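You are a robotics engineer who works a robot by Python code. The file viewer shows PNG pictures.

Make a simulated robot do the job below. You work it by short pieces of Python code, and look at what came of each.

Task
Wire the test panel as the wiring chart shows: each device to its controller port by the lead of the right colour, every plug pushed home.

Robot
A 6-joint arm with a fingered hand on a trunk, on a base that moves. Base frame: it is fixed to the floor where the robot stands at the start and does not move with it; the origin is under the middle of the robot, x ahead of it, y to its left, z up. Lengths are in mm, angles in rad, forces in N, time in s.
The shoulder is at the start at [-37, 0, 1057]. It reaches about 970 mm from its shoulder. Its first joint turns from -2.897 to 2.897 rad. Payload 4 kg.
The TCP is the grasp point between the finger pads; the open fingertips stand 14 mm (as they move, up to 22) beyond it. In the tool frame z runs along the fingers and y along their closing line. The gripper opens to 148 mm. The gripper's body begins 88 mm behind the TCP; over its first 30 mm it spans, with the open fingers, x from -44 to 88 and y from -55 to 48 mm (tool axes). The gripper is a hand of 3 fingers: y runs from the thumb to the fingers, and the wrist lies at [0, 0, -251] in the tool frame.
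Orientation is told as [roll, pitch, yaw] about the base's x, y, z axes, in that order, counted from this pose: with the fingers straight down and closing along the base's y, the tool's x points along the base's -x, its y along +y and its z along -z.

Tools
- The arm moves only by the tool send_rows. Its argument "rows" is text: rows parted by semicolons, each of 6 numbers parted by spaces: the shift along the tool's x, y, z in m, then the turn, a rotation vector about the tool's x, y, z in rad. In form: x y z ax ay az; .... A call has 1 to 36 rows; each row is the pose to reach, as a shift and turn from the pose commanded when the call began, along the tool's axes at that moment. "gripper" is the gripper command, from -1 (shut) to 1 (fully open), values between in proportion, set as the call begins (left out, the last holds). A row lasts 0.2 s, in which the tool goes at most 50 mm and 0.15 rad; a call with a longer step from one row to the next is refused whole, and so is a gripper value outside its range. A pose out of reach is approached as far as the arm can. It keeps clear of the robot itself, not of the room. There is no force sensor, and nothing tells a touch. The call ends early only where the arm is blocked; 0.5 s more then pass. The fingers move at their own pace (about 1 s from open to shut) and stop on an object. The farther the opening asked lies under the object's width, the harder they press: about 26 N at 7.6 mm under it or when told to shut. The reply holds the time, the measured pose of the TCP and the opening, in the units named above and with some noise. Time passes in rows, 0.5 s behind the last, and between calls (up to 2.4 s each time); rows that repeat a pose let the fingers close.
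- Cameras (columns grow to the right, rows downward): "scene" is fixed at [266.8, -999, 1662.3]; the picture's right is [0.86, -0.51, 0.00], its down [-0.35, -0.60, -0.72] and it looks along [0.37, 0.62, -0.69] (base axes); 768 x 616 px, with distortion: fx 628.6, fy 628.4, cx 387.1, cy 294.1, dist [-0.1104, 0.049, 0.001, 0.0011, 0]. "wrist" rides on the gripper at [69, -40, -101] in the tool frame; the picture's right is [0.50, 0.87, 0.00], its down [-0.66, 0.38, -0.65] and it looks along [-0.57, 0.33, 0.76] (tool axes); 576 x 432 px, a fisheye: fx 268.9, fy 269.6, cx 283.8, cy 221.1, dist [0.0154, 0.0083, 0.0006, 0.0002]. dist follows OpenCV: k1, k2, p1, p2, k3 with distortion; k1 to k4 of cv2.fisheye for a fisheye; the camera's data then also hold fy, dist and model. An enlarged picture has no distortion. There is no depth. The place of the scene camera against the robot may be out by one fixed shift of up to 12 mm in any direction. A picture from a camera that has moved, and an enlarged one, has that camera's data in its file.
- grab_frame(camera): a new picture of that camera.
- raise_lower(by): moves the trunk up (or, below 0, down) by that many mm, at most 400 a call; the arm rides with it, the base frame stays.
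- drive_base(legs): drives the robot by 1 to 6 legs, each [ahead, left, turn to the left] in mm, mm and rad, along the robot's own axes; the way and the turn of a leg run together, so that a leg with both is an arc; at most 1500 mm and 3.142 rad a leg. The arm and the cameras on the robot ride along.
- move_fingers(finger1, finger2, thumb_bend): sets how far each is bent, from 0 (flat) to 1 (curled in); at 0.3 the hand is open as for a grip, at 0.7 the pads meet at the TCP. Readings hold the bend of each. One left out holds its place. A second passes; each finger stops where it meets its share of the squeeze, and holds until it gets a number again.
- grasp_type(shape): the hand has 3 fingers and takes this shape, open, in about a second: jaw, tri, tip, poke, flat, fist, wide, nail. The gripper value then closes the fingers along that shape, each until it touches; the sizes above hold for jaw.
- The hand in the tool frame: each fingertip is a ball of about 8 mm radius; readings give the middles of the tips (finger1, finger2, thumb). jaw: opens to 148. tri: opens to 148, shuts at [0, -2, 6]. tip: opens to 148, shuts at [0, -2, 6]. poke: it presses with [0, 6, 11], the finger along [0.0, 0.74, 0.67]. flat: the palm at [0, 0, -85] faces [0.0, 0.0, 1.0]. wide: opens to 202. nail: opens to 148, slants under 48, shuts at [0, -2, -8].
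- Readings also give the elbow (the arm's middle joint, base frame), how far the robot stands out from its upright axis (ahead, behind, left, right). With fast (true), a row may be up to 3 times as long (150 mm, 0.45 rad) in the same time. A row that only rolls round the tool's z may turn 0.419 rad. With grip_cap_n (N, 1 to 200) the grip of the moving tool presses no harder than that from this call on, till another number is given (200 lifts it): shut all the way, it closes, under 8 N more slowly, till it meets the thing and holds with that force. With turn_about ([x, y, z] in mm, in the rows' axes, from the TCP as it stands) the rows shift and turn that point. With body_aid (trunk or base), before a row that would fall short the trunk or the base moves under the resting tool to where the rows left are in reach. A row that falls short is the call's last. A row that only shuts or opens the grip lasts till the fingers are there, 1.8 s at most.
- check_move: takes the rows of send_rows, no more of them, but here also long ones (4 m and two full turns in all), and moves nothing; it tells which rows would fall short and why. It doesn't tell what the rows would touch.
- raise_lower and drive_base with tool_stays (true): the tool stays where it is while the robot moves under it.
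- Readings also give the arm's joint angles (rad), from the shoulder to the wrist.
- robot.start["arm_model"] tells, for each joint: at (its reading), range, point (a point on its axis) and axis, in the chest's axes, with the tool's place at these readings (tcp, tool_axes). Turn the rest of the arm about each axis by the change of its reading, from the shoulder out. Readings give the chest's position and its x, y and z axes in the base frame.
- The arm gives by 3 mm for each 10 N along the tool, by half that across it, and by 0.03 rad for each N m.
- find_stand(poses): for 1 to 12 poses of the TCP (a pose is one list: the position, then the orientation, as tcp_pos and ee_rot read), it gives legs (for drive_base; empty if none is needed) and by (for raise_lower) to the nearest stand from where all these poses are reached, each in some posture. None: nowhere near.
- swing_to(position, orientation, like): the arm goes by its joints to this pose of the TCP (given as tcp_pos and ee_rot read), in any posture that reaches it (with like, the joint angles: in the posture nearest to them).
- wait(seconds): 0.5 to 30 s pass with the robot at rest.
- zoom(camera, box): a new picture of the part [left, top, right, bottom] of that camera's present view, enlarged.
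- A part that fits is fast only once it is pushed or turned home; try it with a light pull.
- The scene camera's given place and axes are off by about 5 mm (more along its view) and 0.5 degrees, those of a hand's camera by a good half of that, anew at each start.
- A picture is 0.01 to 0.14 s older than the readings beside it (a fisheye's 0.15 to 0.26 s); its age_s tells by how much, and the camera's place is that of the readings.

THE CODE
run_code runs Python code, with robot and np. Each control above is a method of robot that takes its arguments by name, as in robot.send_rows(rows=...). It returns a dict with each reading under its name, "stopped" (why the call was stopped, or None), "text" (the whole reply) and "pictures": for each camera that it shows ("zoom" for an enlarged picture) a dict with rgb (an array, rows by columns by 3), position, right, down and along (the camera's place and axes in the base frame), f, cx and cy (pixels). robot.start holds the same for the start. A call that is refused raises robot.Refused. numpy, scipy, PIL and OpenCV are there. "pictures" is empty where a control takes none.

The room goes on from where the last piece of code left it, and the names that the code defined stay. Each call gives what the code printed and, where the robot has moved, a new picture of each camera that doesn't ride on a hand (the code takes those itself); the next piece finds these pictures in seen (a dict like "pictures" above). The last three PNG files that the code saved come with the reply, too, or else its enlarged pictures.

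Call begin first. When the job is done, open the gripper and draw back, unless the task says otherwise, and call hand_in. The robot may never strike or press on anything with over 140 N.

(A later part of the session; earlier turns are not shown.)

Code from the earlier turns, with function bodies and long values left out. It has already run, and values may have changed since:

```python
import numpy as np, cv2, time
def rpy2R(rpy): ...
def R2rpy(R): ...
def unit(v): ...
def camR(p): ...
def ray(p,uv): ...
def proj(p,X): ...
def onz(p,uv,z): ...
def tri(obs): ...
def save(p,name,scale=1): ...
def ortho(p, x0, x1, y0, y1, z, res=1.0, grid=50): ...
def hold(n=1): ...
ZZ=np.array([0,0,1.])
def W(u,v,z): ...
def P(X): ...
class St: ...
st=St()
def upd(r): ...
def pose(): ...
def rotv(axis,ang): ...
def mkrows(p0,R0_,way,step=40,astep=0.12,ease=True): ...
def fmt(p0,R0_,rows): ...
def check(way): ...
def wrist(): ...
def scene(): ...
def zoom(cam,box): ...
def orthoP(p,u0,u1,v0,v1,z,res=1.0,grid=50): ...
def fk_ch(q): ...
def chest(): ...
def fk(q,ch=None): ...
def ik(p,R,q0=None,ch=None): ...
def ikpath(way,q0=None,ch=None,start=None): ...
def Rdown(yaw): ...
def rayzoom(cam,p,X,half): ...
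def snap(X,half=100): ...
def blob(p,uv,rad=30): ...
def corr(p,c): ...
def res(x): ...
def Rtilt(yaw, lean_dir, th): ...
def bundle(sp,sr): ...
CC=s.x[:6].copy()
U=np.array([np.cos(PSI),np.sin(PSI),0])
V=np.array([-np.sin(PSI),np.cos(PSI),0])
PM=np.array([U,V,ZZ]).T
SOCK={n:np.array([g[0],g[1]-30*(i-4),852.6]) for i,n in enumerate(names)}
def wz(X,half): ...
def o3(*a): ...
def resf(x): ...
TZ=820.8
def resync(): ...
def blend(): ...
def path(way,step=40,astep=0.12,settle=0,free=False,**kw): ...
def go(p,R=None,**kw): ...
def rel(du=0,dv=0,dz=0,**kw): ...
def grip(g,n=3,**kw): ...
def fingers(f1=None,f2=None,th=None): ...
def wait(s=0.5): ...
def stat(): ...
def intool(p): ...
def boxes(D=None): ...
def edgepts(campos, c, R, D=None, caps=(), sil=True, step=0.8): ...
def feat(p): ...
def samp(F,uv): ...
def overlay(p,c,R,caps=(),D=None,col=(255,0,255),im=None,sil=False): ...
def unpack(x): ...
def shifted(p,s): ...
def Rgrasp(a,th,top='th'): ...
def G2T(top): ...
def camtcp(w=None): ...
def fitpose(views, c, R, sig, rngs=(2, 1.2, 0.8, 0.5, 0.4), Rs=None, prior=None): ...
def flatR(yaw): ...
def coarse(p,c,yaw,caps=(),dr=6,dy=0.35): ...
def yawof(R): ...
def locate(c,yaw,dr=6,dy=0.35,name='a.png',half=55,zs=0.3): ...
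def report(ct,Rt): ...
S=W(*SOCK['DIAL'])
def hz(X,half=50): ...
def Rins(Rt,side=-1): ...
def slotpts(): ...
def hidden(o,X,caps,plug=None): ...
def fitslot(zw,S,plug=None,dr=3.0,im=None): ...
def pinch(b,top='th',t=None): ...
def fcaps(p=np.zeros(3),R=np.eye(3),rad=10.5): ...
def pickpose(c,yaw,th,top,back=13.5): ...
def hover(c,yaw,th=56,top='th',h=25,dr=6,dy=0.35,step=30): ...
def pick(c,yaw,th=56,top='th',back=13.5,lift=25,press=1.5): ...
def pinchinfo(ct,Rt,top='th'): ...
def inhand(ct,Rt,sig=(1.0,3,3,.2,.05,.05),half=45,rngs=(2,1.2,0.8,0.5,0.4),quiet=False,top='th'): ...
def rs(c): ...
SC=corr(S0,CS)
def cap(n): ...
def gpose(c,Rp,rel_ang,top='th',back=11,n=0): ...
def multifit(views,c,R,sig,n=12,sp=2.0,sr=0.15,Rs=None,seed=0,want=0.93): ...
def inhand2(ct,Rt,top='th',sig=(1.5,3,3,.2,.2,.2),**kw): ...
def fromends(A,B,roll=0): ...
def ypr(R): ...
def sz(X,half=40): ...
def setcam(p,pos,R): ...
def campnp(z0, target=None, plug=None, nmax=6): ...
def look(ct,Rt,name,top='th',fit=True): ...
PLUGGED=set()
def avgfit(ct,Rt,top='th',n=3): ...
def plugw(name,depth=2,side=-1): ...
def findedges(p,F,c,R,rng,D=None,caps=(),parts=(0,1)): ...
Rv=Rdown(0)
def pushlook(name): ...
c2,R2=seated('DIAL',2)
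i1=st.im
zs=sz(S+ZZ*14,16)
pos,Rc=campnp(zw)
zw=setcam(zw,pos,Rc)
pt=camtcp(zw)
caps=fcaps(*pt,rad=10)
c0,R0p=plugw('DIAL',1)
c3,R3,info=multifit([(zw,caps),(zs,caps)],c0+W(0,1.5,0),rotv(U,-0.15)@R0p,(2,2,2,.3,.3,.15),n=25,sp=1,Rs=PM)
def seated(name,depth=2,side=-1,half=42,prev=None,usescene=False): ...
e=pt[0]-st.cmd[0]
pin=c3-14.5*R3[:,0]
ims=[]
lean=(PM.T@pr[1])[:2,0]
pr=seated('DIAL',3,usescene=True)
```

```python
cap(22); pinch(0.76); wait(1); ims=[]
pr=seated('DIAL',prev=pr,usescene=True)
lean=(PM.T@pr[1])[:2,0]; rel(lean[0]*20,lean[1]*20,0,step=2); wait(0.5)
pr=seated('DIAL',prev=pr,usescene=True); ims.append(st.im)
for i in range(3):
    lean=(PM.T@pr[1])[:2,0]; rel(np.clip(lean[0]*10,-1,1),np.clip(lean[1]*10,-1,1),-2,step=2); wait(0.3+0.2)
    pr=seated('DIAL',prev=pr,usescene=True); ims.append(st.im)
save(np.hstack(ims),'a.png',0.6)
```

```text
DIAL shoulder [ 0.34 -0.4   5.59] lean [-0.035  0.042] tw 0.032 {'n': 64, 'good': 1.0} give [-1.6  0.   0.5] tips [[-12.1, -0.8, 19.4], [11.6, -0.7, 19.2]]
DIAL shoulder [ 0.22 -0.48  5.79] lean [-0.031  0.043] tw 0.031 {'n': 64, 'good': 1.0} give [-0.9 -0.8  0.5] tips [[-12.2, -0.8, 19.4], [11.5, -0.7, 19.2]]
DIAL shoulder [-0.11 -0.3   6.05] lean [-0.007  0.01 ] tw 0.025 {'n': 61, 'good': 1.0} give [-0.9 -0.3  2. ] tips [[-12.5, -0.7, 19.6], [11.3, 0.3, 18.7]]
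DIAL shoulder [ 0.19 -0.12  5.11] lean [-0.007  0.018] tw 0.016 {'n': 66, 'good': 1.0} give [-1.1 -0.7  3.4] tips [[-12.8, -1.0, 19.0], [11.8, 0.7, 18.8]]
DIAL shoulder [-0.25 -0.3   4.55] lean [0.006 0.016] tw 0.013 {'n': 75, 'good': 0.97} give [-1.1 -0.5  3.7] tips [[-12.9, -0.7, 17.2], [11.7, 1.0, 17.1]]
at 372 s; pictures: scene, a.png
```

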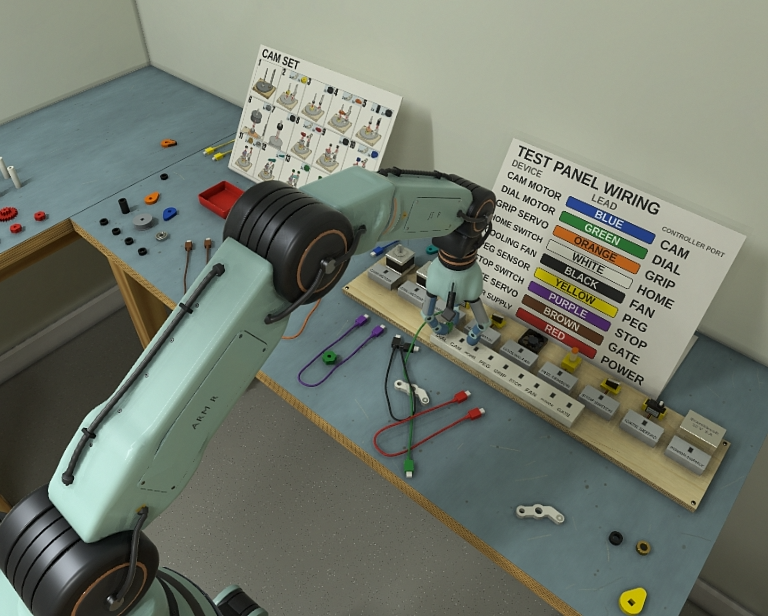

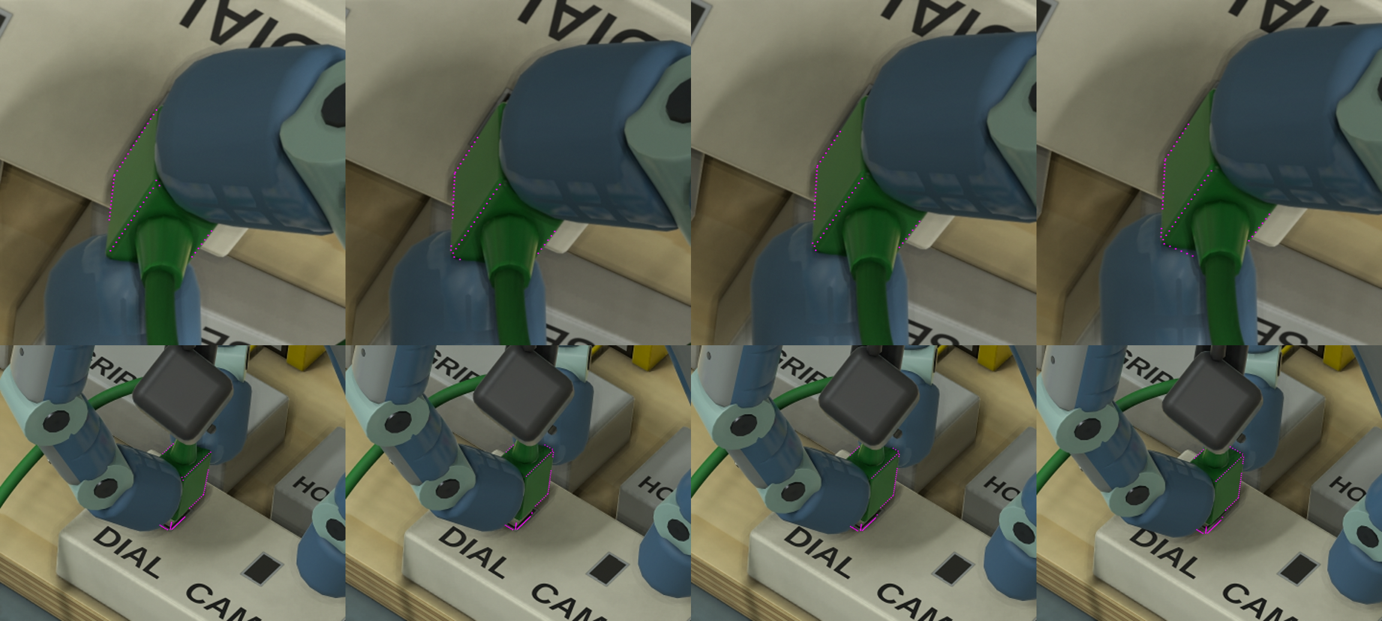

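```python
ims=[]
for i in range(4):
    lean=(PM.T@pr[1])[:2,0]; rel(np.clip(lean[0]*10,-1,1),np.clip(lean[1]*10,-1,1),-2,step=2); wait(0.5)
    pr=seated('DIAL',prev=(pr[0]-ZZ*1,pr[1]),usescene=True); ims.append(st.im)
save(np.hstack(ims),'a.png',0.6)
```

```text
DIAL shoulder [ 0.05 -0.34  3.72] lean [-0.009  0.038] tw 0.018 {'n': 73, 'good': 1.0} give [-1.1 -0.9  4.4] tips [[-12.8, -0.9, 15.9], [12.2, -0.2, 16.3]]
DIAL shoulder [ 0.16 -0.1   3.57] lean [-0.025  0.007] tw 0.013 {'n': 79, 'good': 1.0} give [-0.7 -0.4  5.5] tips [[-12.6, -0.0, 15.1], [12.4, 0.7, 15.4]]
DIAL shoulder [ 0.14 -0.01  1.52] lean [0.028 0.002] tw 0.002 {'n': 67, 'good': 0.91} give [-1.4 -0.5  2.8] tips [[-11.9, 0.7, 10.7], [10.3, -0.3, 10.0]]
DIAL shoulder [-0.09 -0.12  1.82] lean [ 0.023 -0.005] tw 0.007 {'n': 72, 'good': 0.88} give [-1.5 -0.4  3.6] tips [[-12.0, -0.7, 9.0], [10.5, -0.2, 8.8]]
at 376 s; pictures: scene, a.png
```

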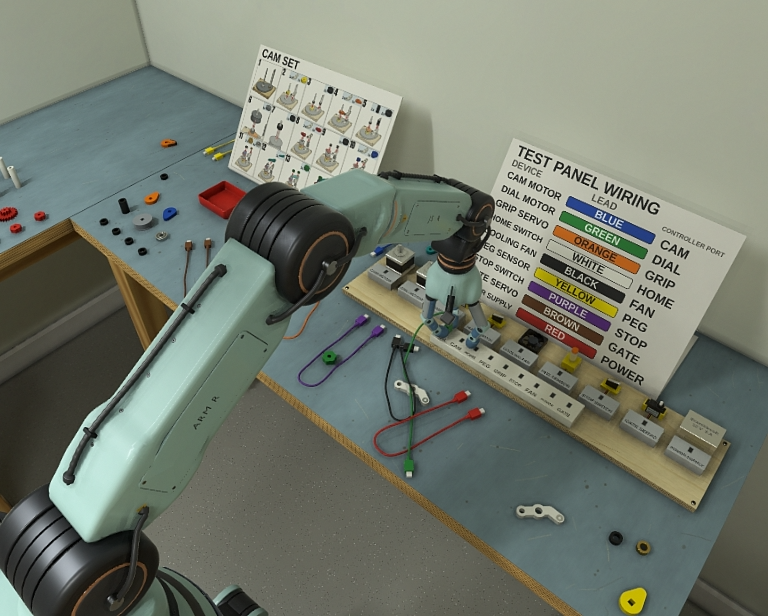

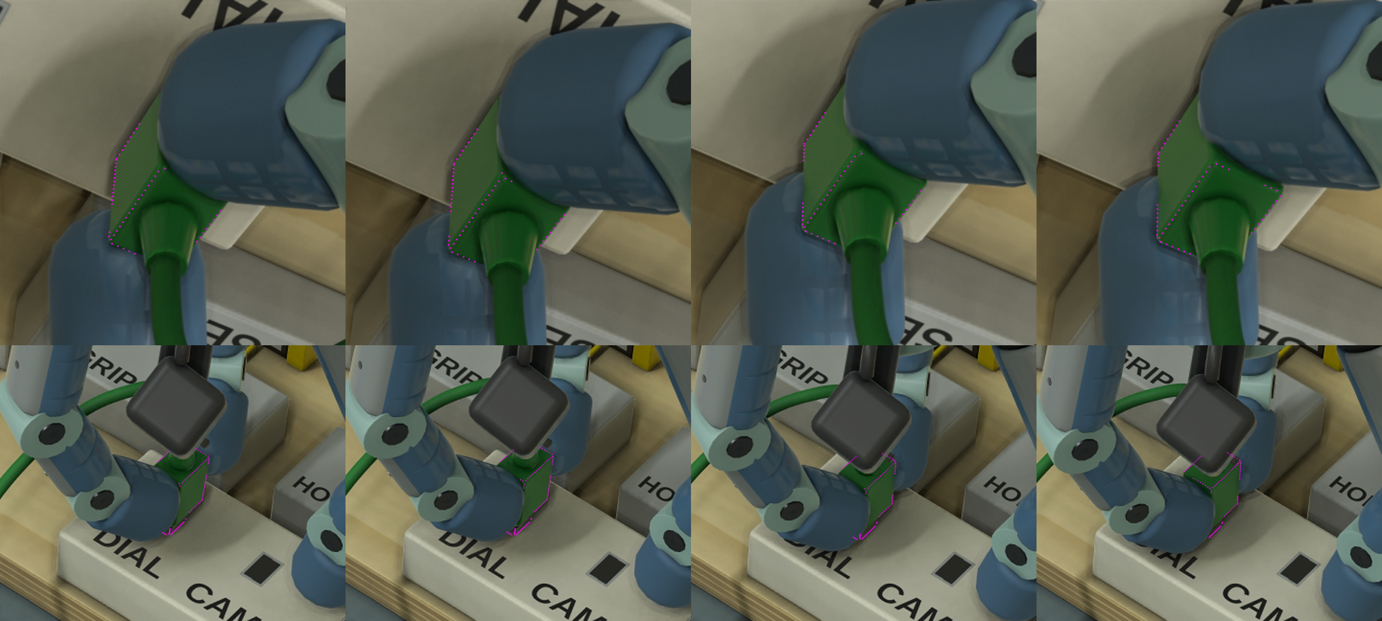

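```python
rel(0,0,3,step=3); pinch(0.62); wait(0.5)
pr=seated('DIAL',prev=pr,usescene=True); ims=[st.im]; e=st.ptool[0]-st.cmd[0]
go(S+ZZ*(1.5+18+9+5.5)-e,Rv,step=6); cap(40); fingers(0.66,0.66,0.66); fingers(0.685,0.685,0.69); wait(0.5); stat()
for dz in [5,3,3,3]:
    rel(0,0,-dz,step=2); wait(0.5); im=pushlook('DIAL')
ims.append(im)
rel(0,0,14,step=4); fingers(0.6,0.6,0.55); wait(0.5)
pr=seated('DIAL',prev=pr,usescene=True); ims.append(st.im)
save(np.hstack(ims),'a.png',0.75)
```

```text
DIAL shoulder [-0.18 -0.19  1.87] lean [ 0.022 -0.012] tw 0.02 {'n': 141, 'good': 0.95} give [-1.4 -0.5  0.2] tips [[-21.3, 8.6, 8.1], [19.0, 8.3, 6.9]]
t 382.8 cmd [ 574.6 -635.1  886.4] err [-0.5 -0.9 -0.7] q [-0.02  0.72  0.    1.14 -0.    1.1  -1.56] w 4.3 bend [0.68, 0.68, 0.7] tips [[10.5, 6.4, 5.8], [-10.1, 6.5, 6.1], [-0.3, -9.9, 6.6]]
give [-1.7  0.   2.1] tips [[-10.9, 7.0, 23.5], [10.5, 5.9, 25.1], [-0.2, -9.9, 26.9]]
give [ 0.  -0.2  3.7] tips [[-14.4, 6.8, 21.4], [10.8, 3.6, 24.4], [0.3, -11.3, 23.7]]
give [-1.4 -0.6  0.2] tips [[-13.4, 7.6, 15.6], [13.1, 10.1, 14.3], [0.1, -10.2, 17.8]]
give [-1.7 -0.7  1. ] tips [[-10.3, 2.4, 16.5], [15.1, 9.4, 12.9], [-0.6, -9.8, 14.7]]
DIAL shoulder [0.88 0.2  0.43] lean [-0.141 -0.042] tw -0.004 {'n': 129, 'good': 1.0} give [-1.7 -0.4  0. ] tips [[-23.4, 13.7, 27.6], [23.3, 12.5, 27.8]]
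at 392 s; pictures: scene, a.png
```

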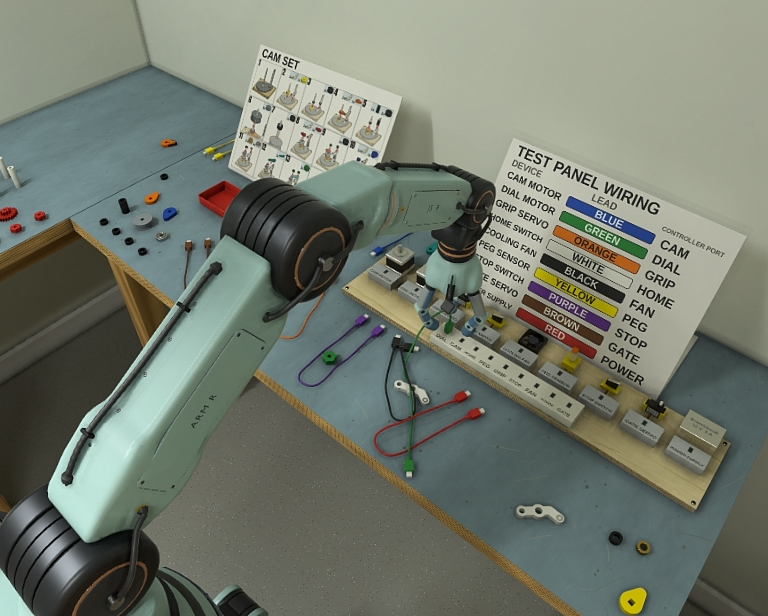

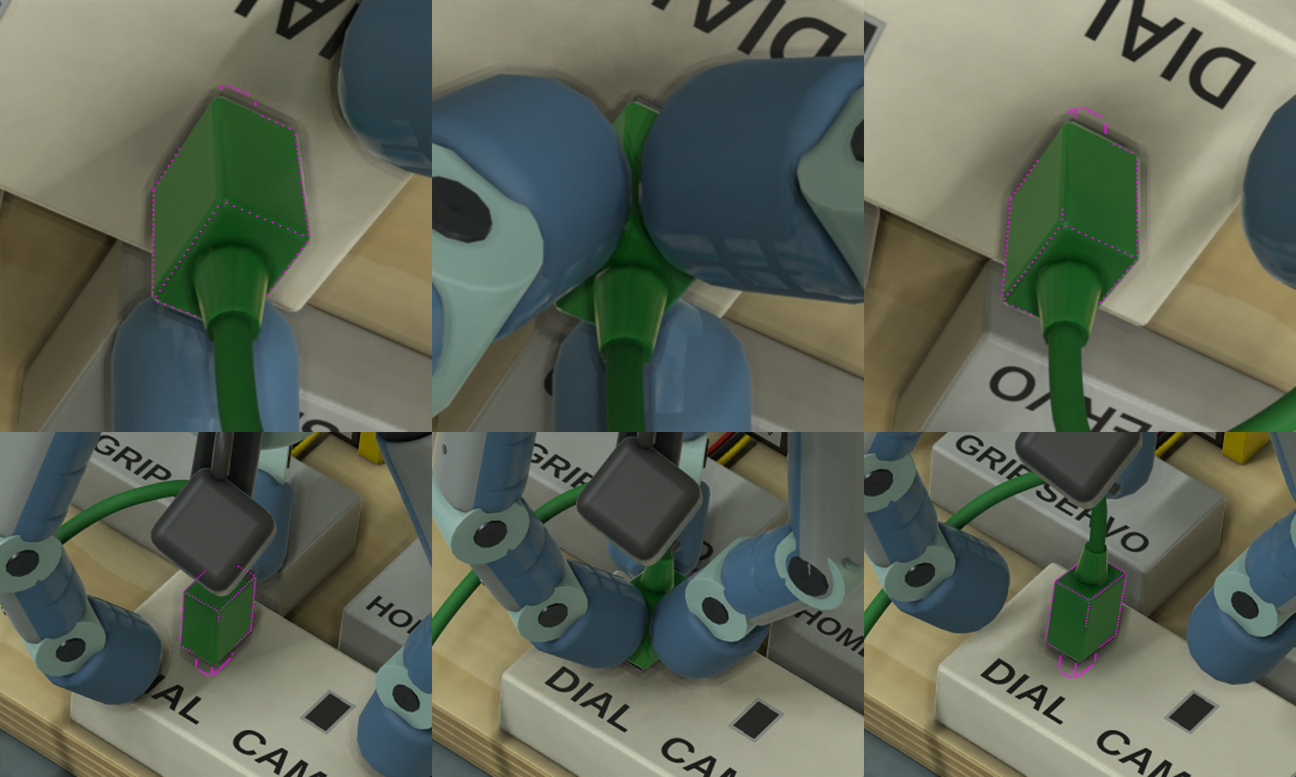

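```python
e=st.ptool[0]-st.cmd[0]; fingers(th=0.5)
pin=pr[0]-15*pr[1][:,0]
go(pin-Rv@np.array([0,7.5,5.5])-e+V*1.0,Rv,step=5); pinch(0.645); cap(16); pinch(0.76); wait(1); ims=[]
pr=seated('DIAL',prev=pr,usescene=True)
lean=(PM.T@pr[1])[:2,0]; rel(lean[0]*22,lean[1]*22,0,step=2); wait(0.5)
pr=seated('DIAL',prev=pr,usescene=True)
lean=(PM.T@pr[1])[:2,0]; rel(lean[0]*20,lean[1]*20,-3,step=2); wait(0.5)
pr=seated('DIAL',prev=pr,usescene=True); ims.append(st.im)
rel(0,0,2.5); pinch(0.62); wait(0.5); pr=seated('DIAL',prev=pr,usescene=True); ims.append(st.im); e=st.ptool[0]-st.cmd[0]
go(S+ZZ*(0.5+18+9+5.5)-e,Rv,step=6); cap(26); fingers(0.66,0.66,0.66); fingers(0.715,0.715,0.705); wait(0.5); stat()
for dz in [5,3,3]:
    rel(0,0,-dz,step=2); wait(0.5); im=pushlook('DIAL')
ims.append(im)
rel(0,0,10,step=4); fingers(0.6,0.6,0.55); wait(0.5)
pr=seated('DIAL',prev=pr,usescene=True); ims.append(st.im)
save(np.hstack(ims),'a.png',0.6)
```

```text
DIAL shoulder [ 1.08 -0.11  0.01] lean [-0.162  0.064] tw -0.039 {'n': 48, 'good': 1.0} give [-1.5  0.3  0.2] tips [[-9.7, 0.2, 17.2], [14.8, -0.2, 17.0]]
DIAL shoulder [1.02 0.05 0.43] lean [-0.022  0.082] tw -0.025 {'n': 52, 'good': 0.98} give [-0.6 -0.3 -0. ] tips [[-12.3, 1.1, 16.9], [13.8, 0.3, 16.5]]
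DIAL shoulder [ 0.17 -0.25  0.9 ] lean [-0.022  0.028] tw 0.006 {'n': 69, 'good': 1.0} give [-0.6 -0.4  1.6] tips [[-12.9, 1.6, 15.4], [12.8, 1.4, 16.6]]
DIAL shoulder [ 0.23 -0.19  0.83] lean [-0.03   0.011] tw 0.017 {'n': 140, 'good': 1.0} give [-0.7 -0.4  0.3] tips [[-19.5, 8.6, 14.7], [19.8, 8.7, 14.9]]
t 404.8 cmd [ 573.9 -635.2  885.3] err [ 0.1 -0.1  0.2] q [-0.02  0.72  0.    1.15 -0.    1.09 -1.56] w 0.0 bend [0.7, 0.7, 0.7] tips [[6.4, 4.2, 4.8], [-7.3, 4.2, 5.7], [-0.6, -8.1, 7.8]]
give [-1.5 -1.   4.4] tips [[-8.4, 2.6, 26.0], [6.7, 4.0, 26.2], [-1.2, -10.4, 24.7]]
give [-1.  -0.1  6. ] tips [[-7.3, 4.3, 23.7], [8.0, 5.5, 24.8], [-0.1, -9.6, 23.7]]
pose error [-0.554  0.556  9.045] t: 408.1
tcp_pos: [742.9, -423.7, 883.3]
ee_rot: [0.004, -0.003, 0.314]
width: 0.2
shape: fingers
bend: [0.7, 0.69, 0.7]
fingertips: [[5.7, 3.3, 6.7], [-7.7, 3.8, 6.3], [-0.2, -9.9, 6.9]]
joint angles
give [-2.3  0.7  9.4] tips [[-7.3, 4.4, 24.3], [6.4, 6.6, 25.8], [-1.5, -8.8, 24.1]]
DIAL shoulder [-0.23 -0.33 -0.41] lean [-0.012 -0.008] tw 0.036 {'n': 111, 'good': 1.0} give [-1.3 -0.6  0.2] tips [[-24.2, 12.9, 25.4], [23.0, 12.6, 25.9]]
at 411 s; pictures: scene, a.png
```

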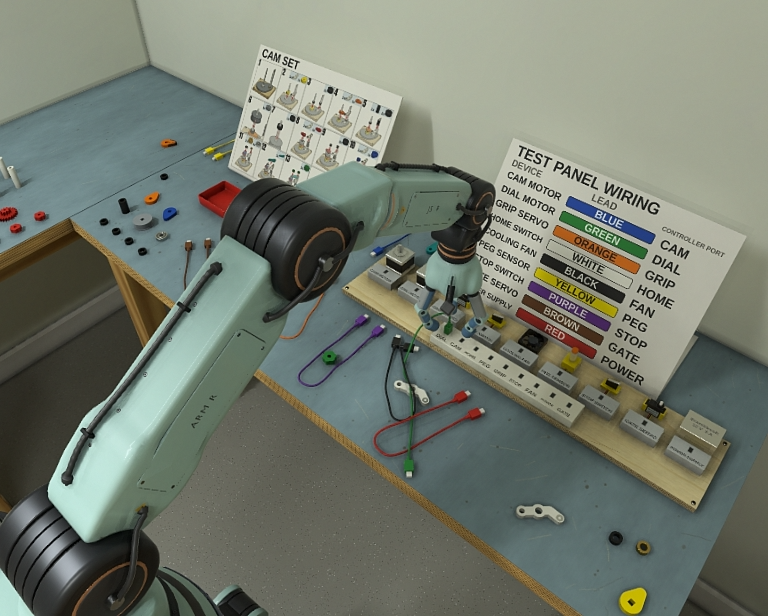

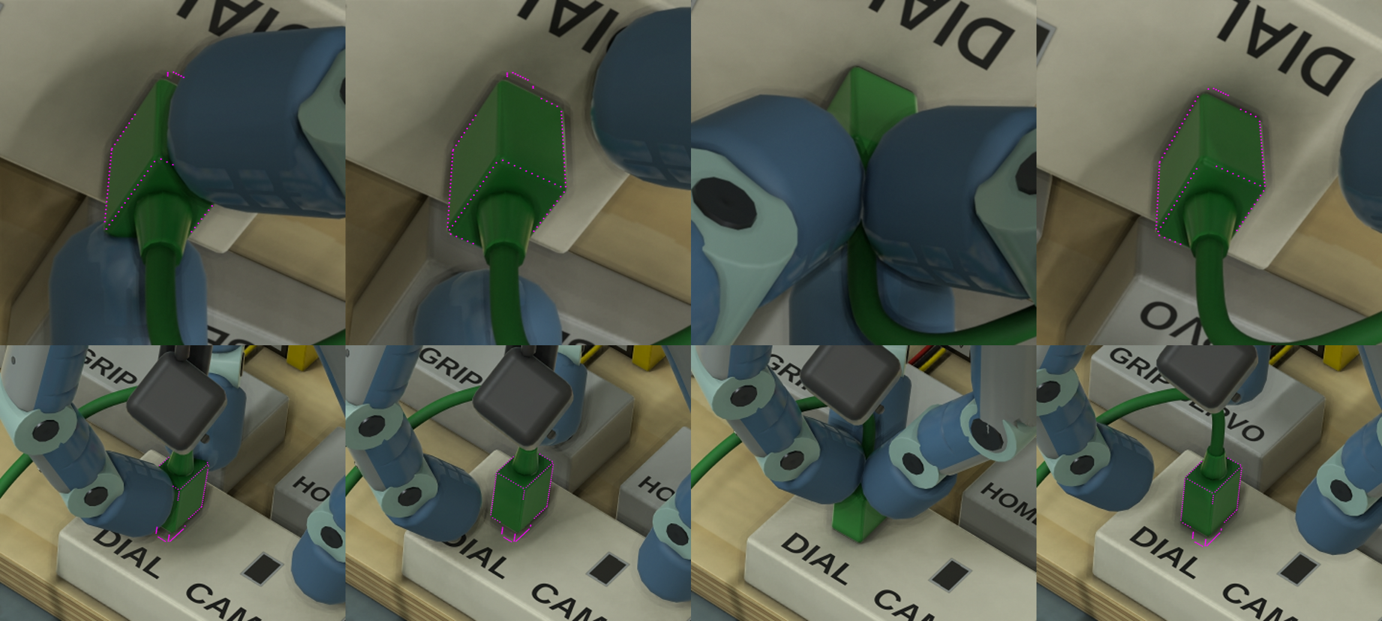

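```python
e=st.ptool[0]-st.cmd[0]; fingers(th=0.5)
go(S+ZZ*12-Rv@np.array([0,7.5,5.5])-e+V*0.5,Rv,step=5); pinch(0.645); cap(10); pinch(0.76); wait(1)
pr=seated('DIAL',prev=pr,usescene=True)
rel(0,0,2.5,step=2); wait(0.5); pr=seated('DIAL',prev=pr,usescene=True)
pinch(0.6); wait(0.5); pr=seated('DIAL',prev=pr,usescene=True)
rel(0,-35,15,step=10); rel(0,-20,60,step=20)
go(W(470,-760,960),Rv,free=True)
save(sz(W(450,-680,840),90),'a.png')
w=corr(wrist(),CC); save(orthoP(w,290,700,-850,-400,826,res=0.6,grid=50),'b.png')
```

```text
DIAL shoulder [-0.05 -0.17 -0.95] lean [-0.032 -0.016] tw 0.021 {'n': 47, 'good': 1.0} give [-1.6  0.5  0.7] tips [[-13.5, 0.9, 13.2], [12.8, 1.1, 14.2]]
DIAL shoulder [-0.06 -0.24 -0.16] lean [0.012 0.022] tw 0.018 {'n': 48, 'good': 1.0} give [-1.5  0.2 -0.3] tips [[-14.1, 0.4, 14.8], [12.5, 0.1, 14.6]]
DIAL shoulder [-0.36 -0.48 -0.12] lean [-0.014  0.004] tw 0.036 {'n': 112, 'good': 0.99} give [-1.6  0.   0.5] tips [[-21.6, 6.7, 15.3], [22.8, 6.5, 14.6]]
at 423 s; pictures: scene, a.png, b.png
```

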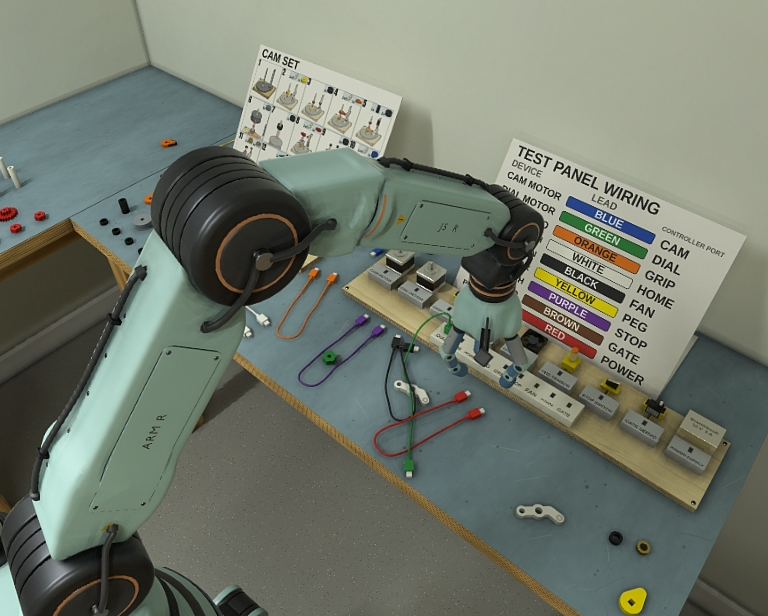

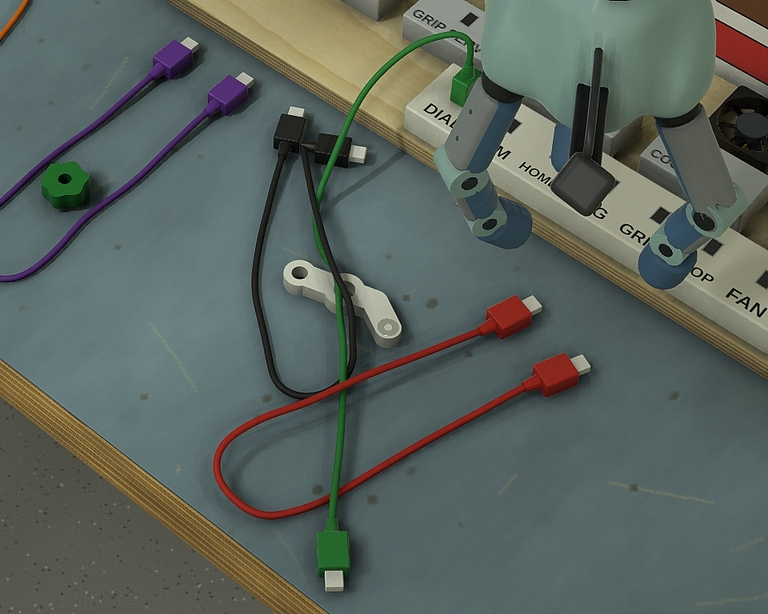

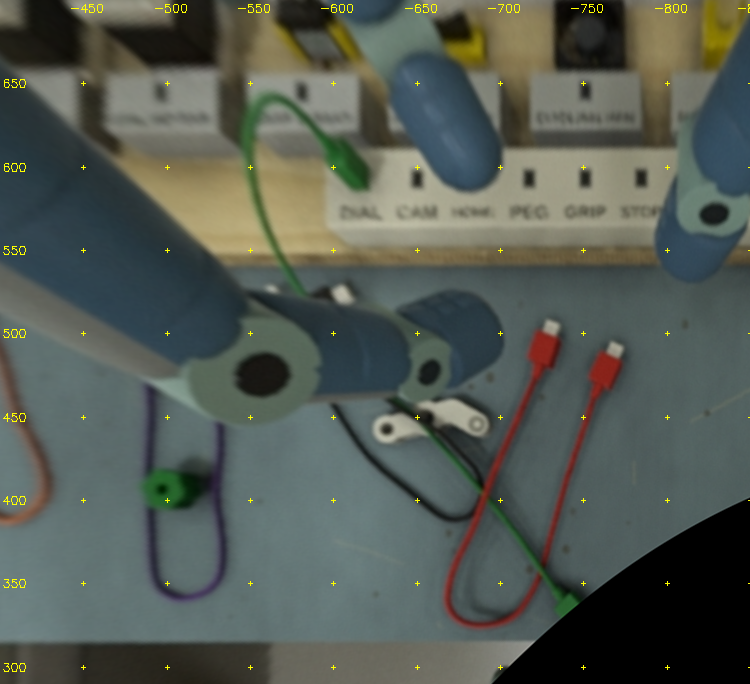

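```python
save(orthoP(SC,290,800,-1130,-330,826,res=0.7,grid=50),'a.png')
save(orthoP(SC,290,850,-420,330,826,res=0.7,grid=50),'b.png')
mv=[]
go(W(540,-600,990),Rdown(-0.5),free=True)
for pos,yw in [((600,-490,950),-0.52),((610,-500,950),-1.9)]:
    go(W(*pos),Rdown(yw),free=True); fingers(0.45,0.45,0.45); wait(0.5); z=wz(W(640,-495,860),100); pos_,Rc=campnp(z); mv.append(setcam(z,pos_,Rc)); print(st.pnp)
save(np.hstack([m['rgb'] for m in mv]),'c.png',1.3)
```

```text
{'n': 2, 'rms': 0.01, 'd': [-1.2, 0.4, 0.8], 'tgt': False}
{'n': 2, 'rms': 0.01, 'd': [-1.2, 0.8, 0.7], 'tgt': False}
at 432 s; pictures: scene, a.png, b.png, c.png
```

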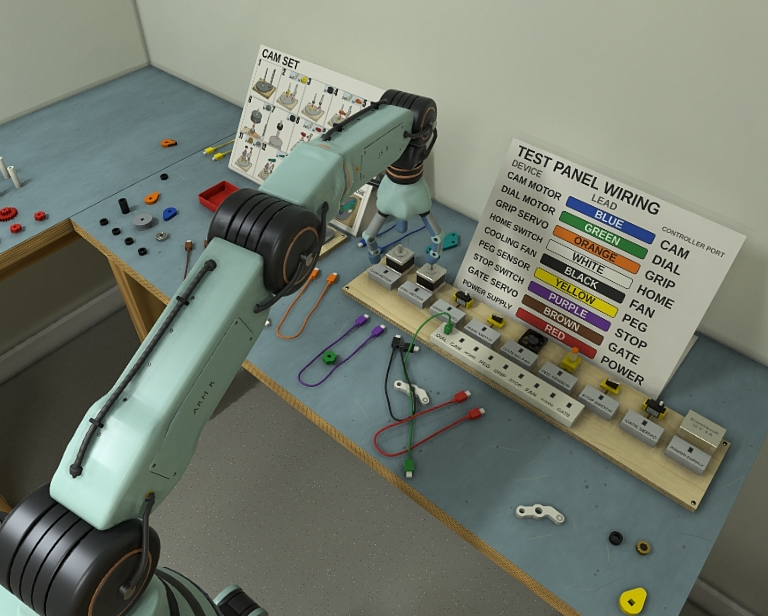

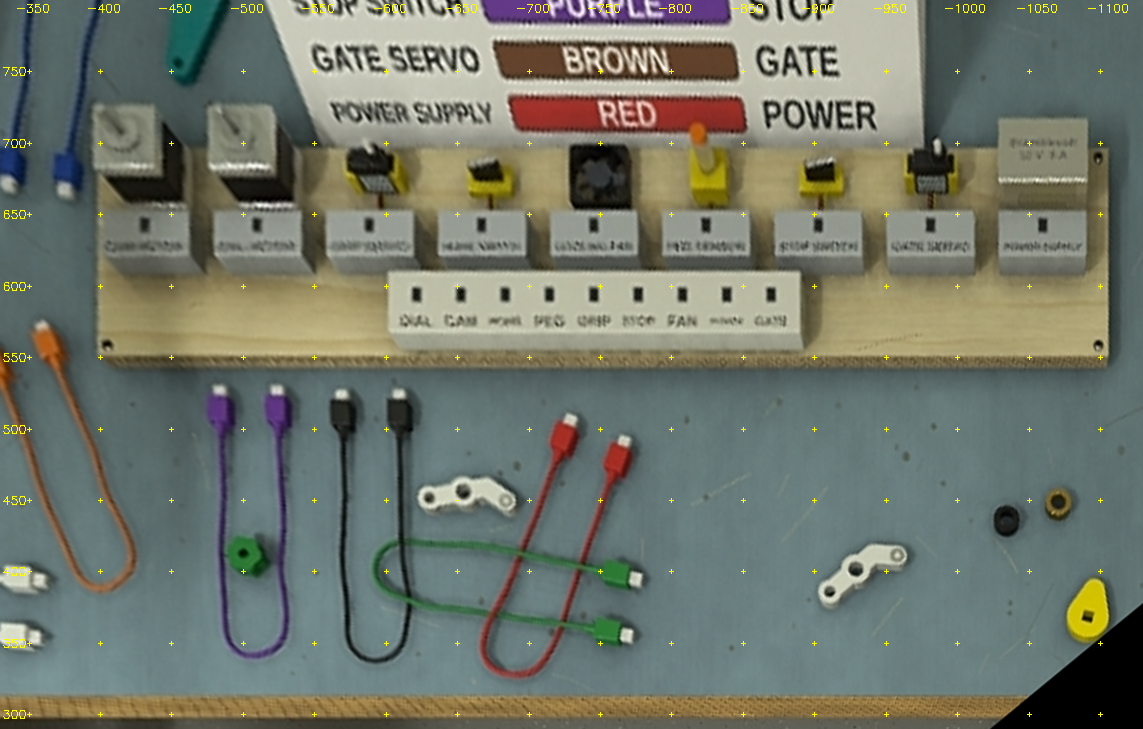

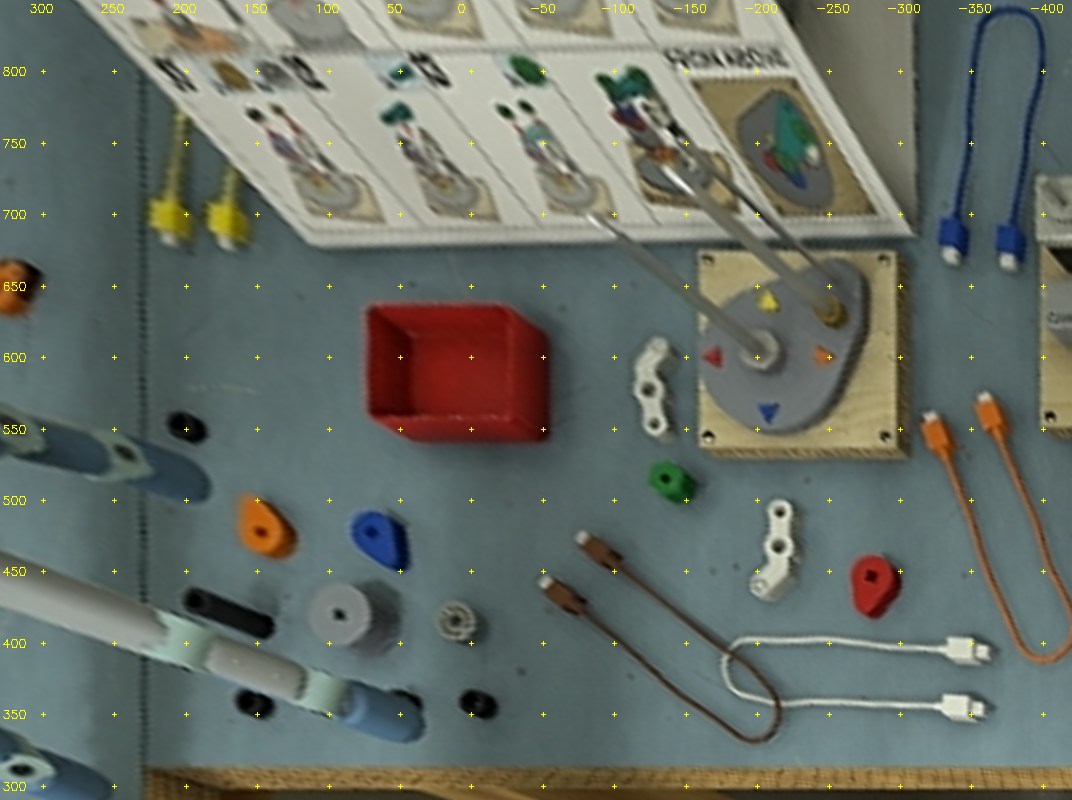

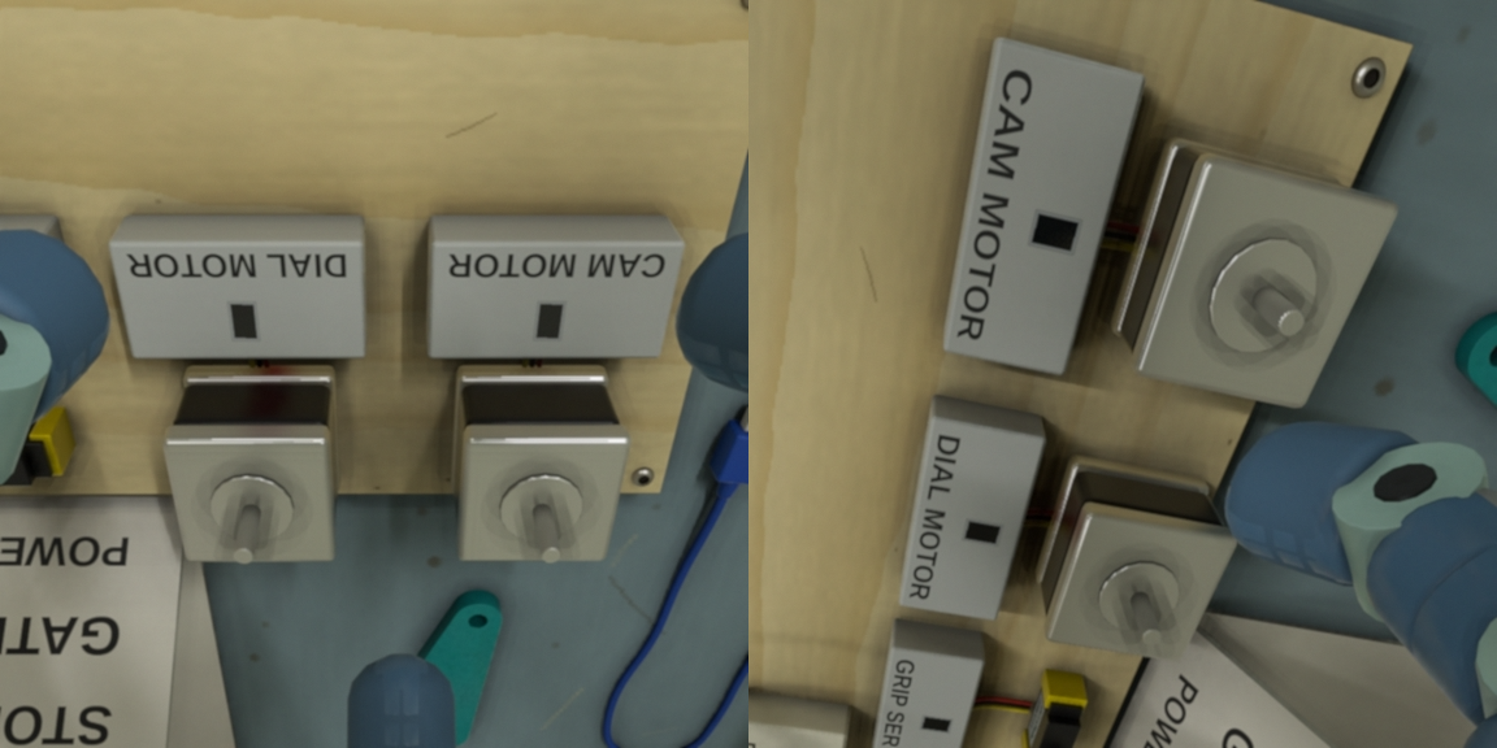

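```python
def t2(a,b):
    X,r=tri([(mv[0],np.array(a)/1.3),(mv[1],(np.array(b)-[749,0])/1.3)]); return P(X).round(1),r
print('CAM shaft',t2((550,554),(1290,322)),'DIAL shaft',t2((244,555),(1151,637)))
print('CAM front corners',t2((628,442),(1207,160)),t2((465,442),(1137,368)))
print('sock',t2((549,321),(1054,232)),t2((244,321),(982,532)),SOCK['dCAM'],SOCK['dDIAL'])
go(W(560,-560,990),Rdown(-0.5),free=True); wait(0.5); w1=corr(wrist(),CC); save(w1,'a.png',1.5)
go(W(520,-800,1000),Rdown(-0.5),free=True); wait(0.5); w2=corr(wrist(),CC); save(w2,'b.png',1.5)
```

```text
CAM shaft (array([ 663.5, -451.6,  890.8]), array([0.09, 0.09])) DIAL shaft (array([ 662.9, -527.3,  891.9]), array([0.07, 0.07]))
CAM front corners (array([ 643.1, -431.6,  871.5]), array([0.34, 0.34])) (array([ 643.9, -471.8,  869.5]), array([0.87, 0.87]))
sock (array([ 620.1, -451.5,  852.2]), array([0.16, 0.16])) (array([ 620. , -527.4,  852.5]), array([0.13, 0.13])) [ 620.202 -451.546  852.6  ] [ 620.202 -527.546  852.6  ]
at 437 s; pictures: scene, a.png, b.png
```

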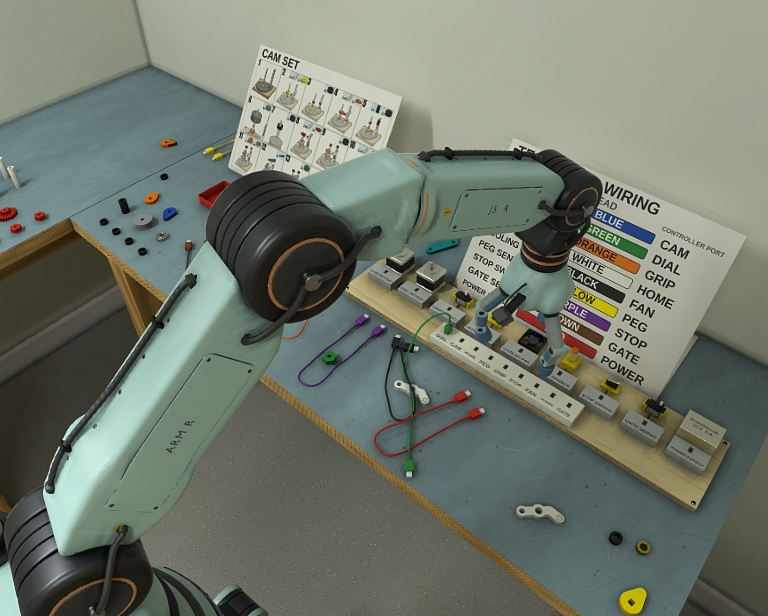

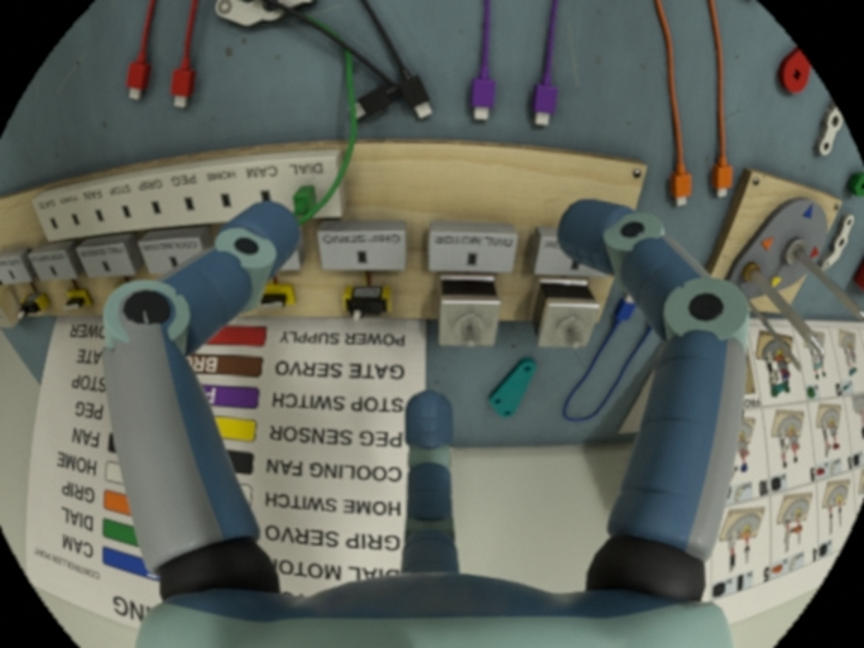

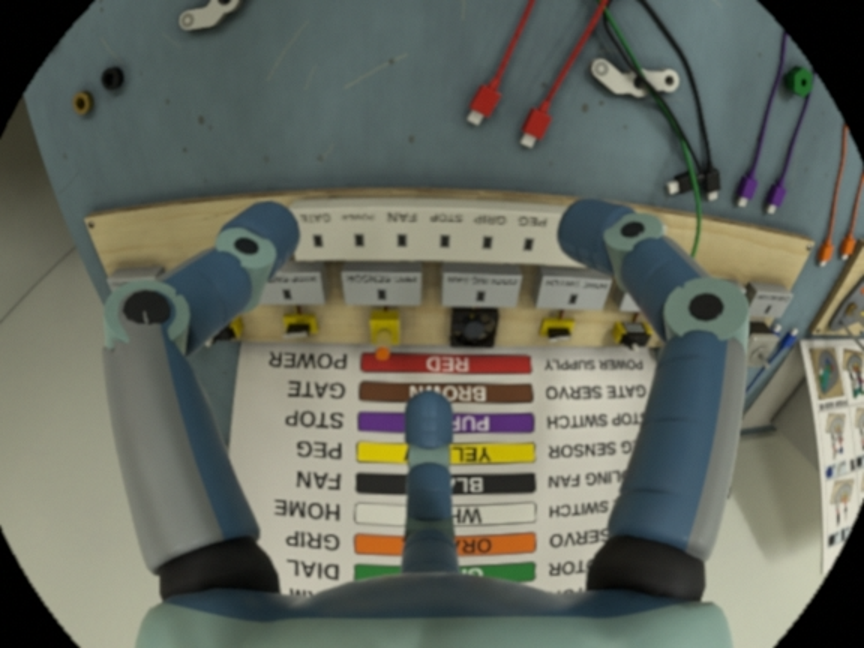

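```python
go(W(470,-640,930),Rdown(-0.5),free=True); fingers(0.35,0.35,0.35); wait(0.5)
z=wz(W(470,-625,830),95); save(z,'a.png',1.4)
save(sz(W(470,-625,835),42),'b.png')
save(orthoP(z,370,560,-720,-540,826,res=0.25,grid=20),'c.png')
```

```text
at 440 s; pictures: scene, a.png, b.png, c.png
```

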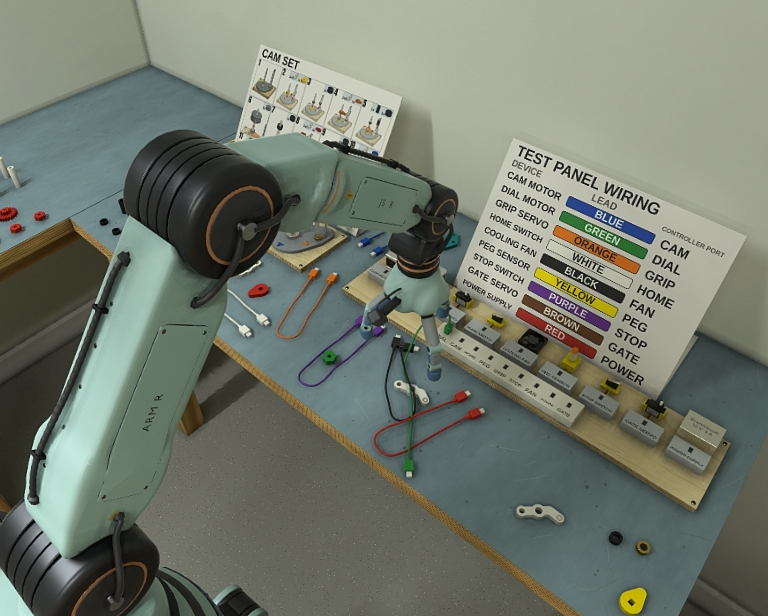

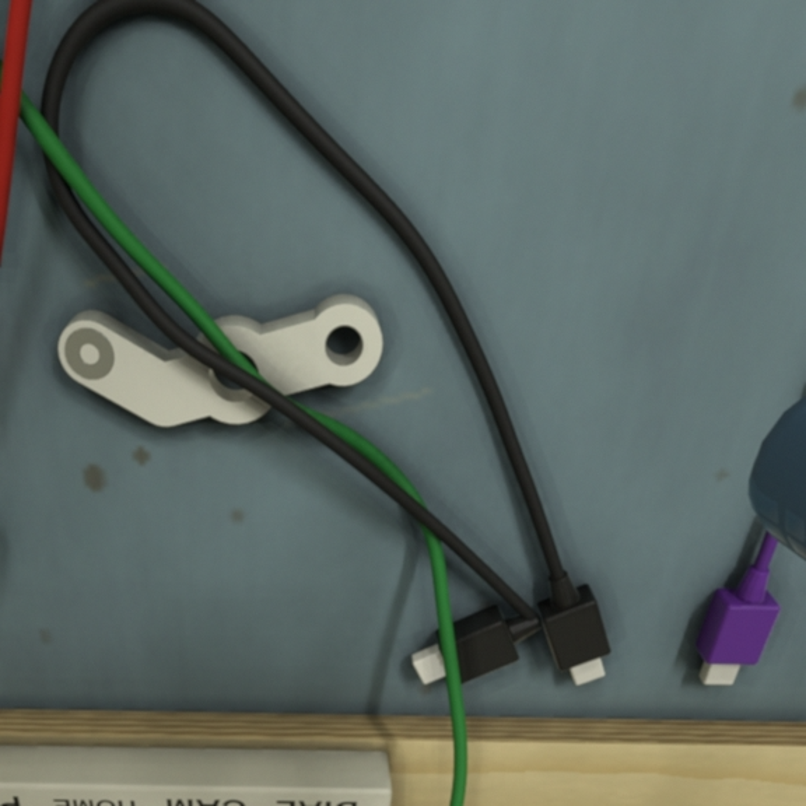

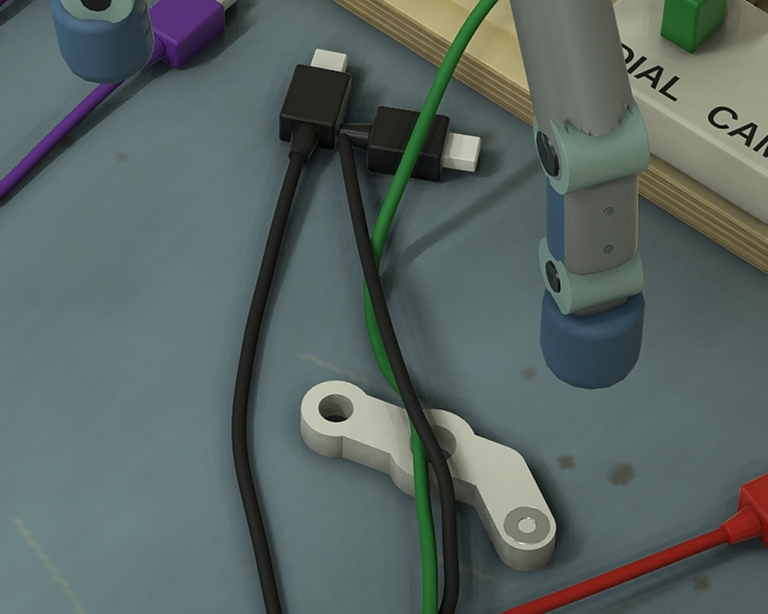

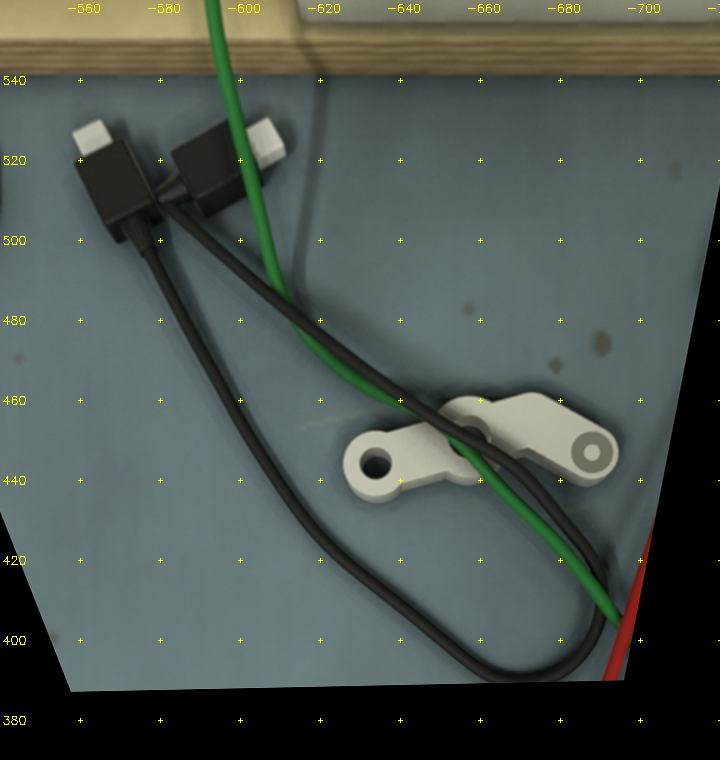

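```python
lib11=r'''
def hover(c,Rp,ra=34,top='th',h=25,step=30,dr=6,dy=0.35,flat=True,astep=0.12):
    p,R=gpose(c,Rp,ra,top,12,3); go(p+ZZ*h,R,step=step,astep=astep,free=True); wait(0.5)
    return find(c,Rp,dr,dy,flat)
def find(c,Rp,dr=6,dy=0.35,flat=True,half=55):
    z=wz(c-6*Rp[:,0],half); p,R=camtcp(z); caps=fcaps(p,R,10.5)
    if flat:
        c=c.copy(); c[2]=TZ+5
        c1,yaw=coarse(z,c,yawof(Rp),caps,dr,dy); c,Rp=c1,flatR(yaw)
        c,Rp,info=multifit([(z,caps)],c,Rp,[3,3,0.7,.15,.15,.2],n=6,sp=1.5,sr=0.1)
    else: c,Rp,info=multifit([(z,caps)],c,Rp,[4,4,1.5,.3,.3,.3],n=20,sp=2.5,sr=0.2)
    st.im=overlay(z,c,Rp,caps); st.info=info; st.e=p-st.cmd[0]
    low=min((c+Rp@np.array([a,b,n]))[2] for a,b,n in [(a,b,n) for a in(0,-18) for b in(-7,7) for n in(-5,5)]+[(8,b,n) for b in(-4,4) for n in (-2.2,2.2)])
    if flat:
        d=unit(c-z['position']); c=c+d*(TZ-low)/d[2]
    print('plug',P(c).round(1),ypr(Rp),info,'low',round(low-TZ,1),'e',P(st.e).round(1)); return c,Rp
def pick(c,Rp,ra=34,top='th',back=12,lift=15,press=1.5,caps=(6,10),n=None):
    e=st.e*0.7; e[2]*=0.7
    h=(c-back*Rp[:,0])[2]-TZ; nn=max(0,(8-h)/Rp[2,2]) if n is None else n
    p,R=gpose(c,Rp,ra,top,back,nn); p=p-e; onT=h+nn*Rp[2,2]<8.5
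    cap(20); go(p+ZZ*16,R,step=15); pinch(0.622,top)
    go(p+ZZ*(1.5 if onT else 0.5),R,step=6); pinch(0.648,top)
    go(p-ZZ*(press if onT else 0),R,step=6); cap(caps[0]); pinch(0.75,top); wait(0.7); t1=st.r['fingertips']
    ct=R.T@(c-p-e)+G2T(top)@np.array([0,-1.5,-1]); Rt=R.T@Rp
    rel(dz=lift,step=5)
    for k in caps[1:]: cap(k); pinch(0.75,top); wait(0.5)
    print(t1,st.r['fingertips'])
    return inhand2(ct,Rt,top)
'''
open('lib11.py','w').write(lib11); exec(lib11)
go(W(470,-720,930)); cap(30); pinch(0.5); pinch(None,t=1.0); pinch(0.56)
c,Rp=hover(W(502,-729,TZ+5),flatR(-0.33),ra=42); save(st.im,'a.png'); stat()
```

```text
plug [ 500.3 -728.4  826.6] [-0.339 -0.031  0.029] {'n': 122, 'good': 1.0} low 1.0 e [ 1.  -1.1 -0.2]
t 449.2 cmd [ 491.9 -725.6  864.1] err [-0.  -0.6 -0.8] q [ 0.05  0.41  0.    2.23 -2.75  0.53 -0.15] w 39.4 bend [0.56, 0.56, 1.0] tips [[29.1, 18.1, 6.0], [-28.4, 17.3, 6.1], [-0.2, 29.7, -37.9]]
at 449 s; pictures: scene, a.png
```

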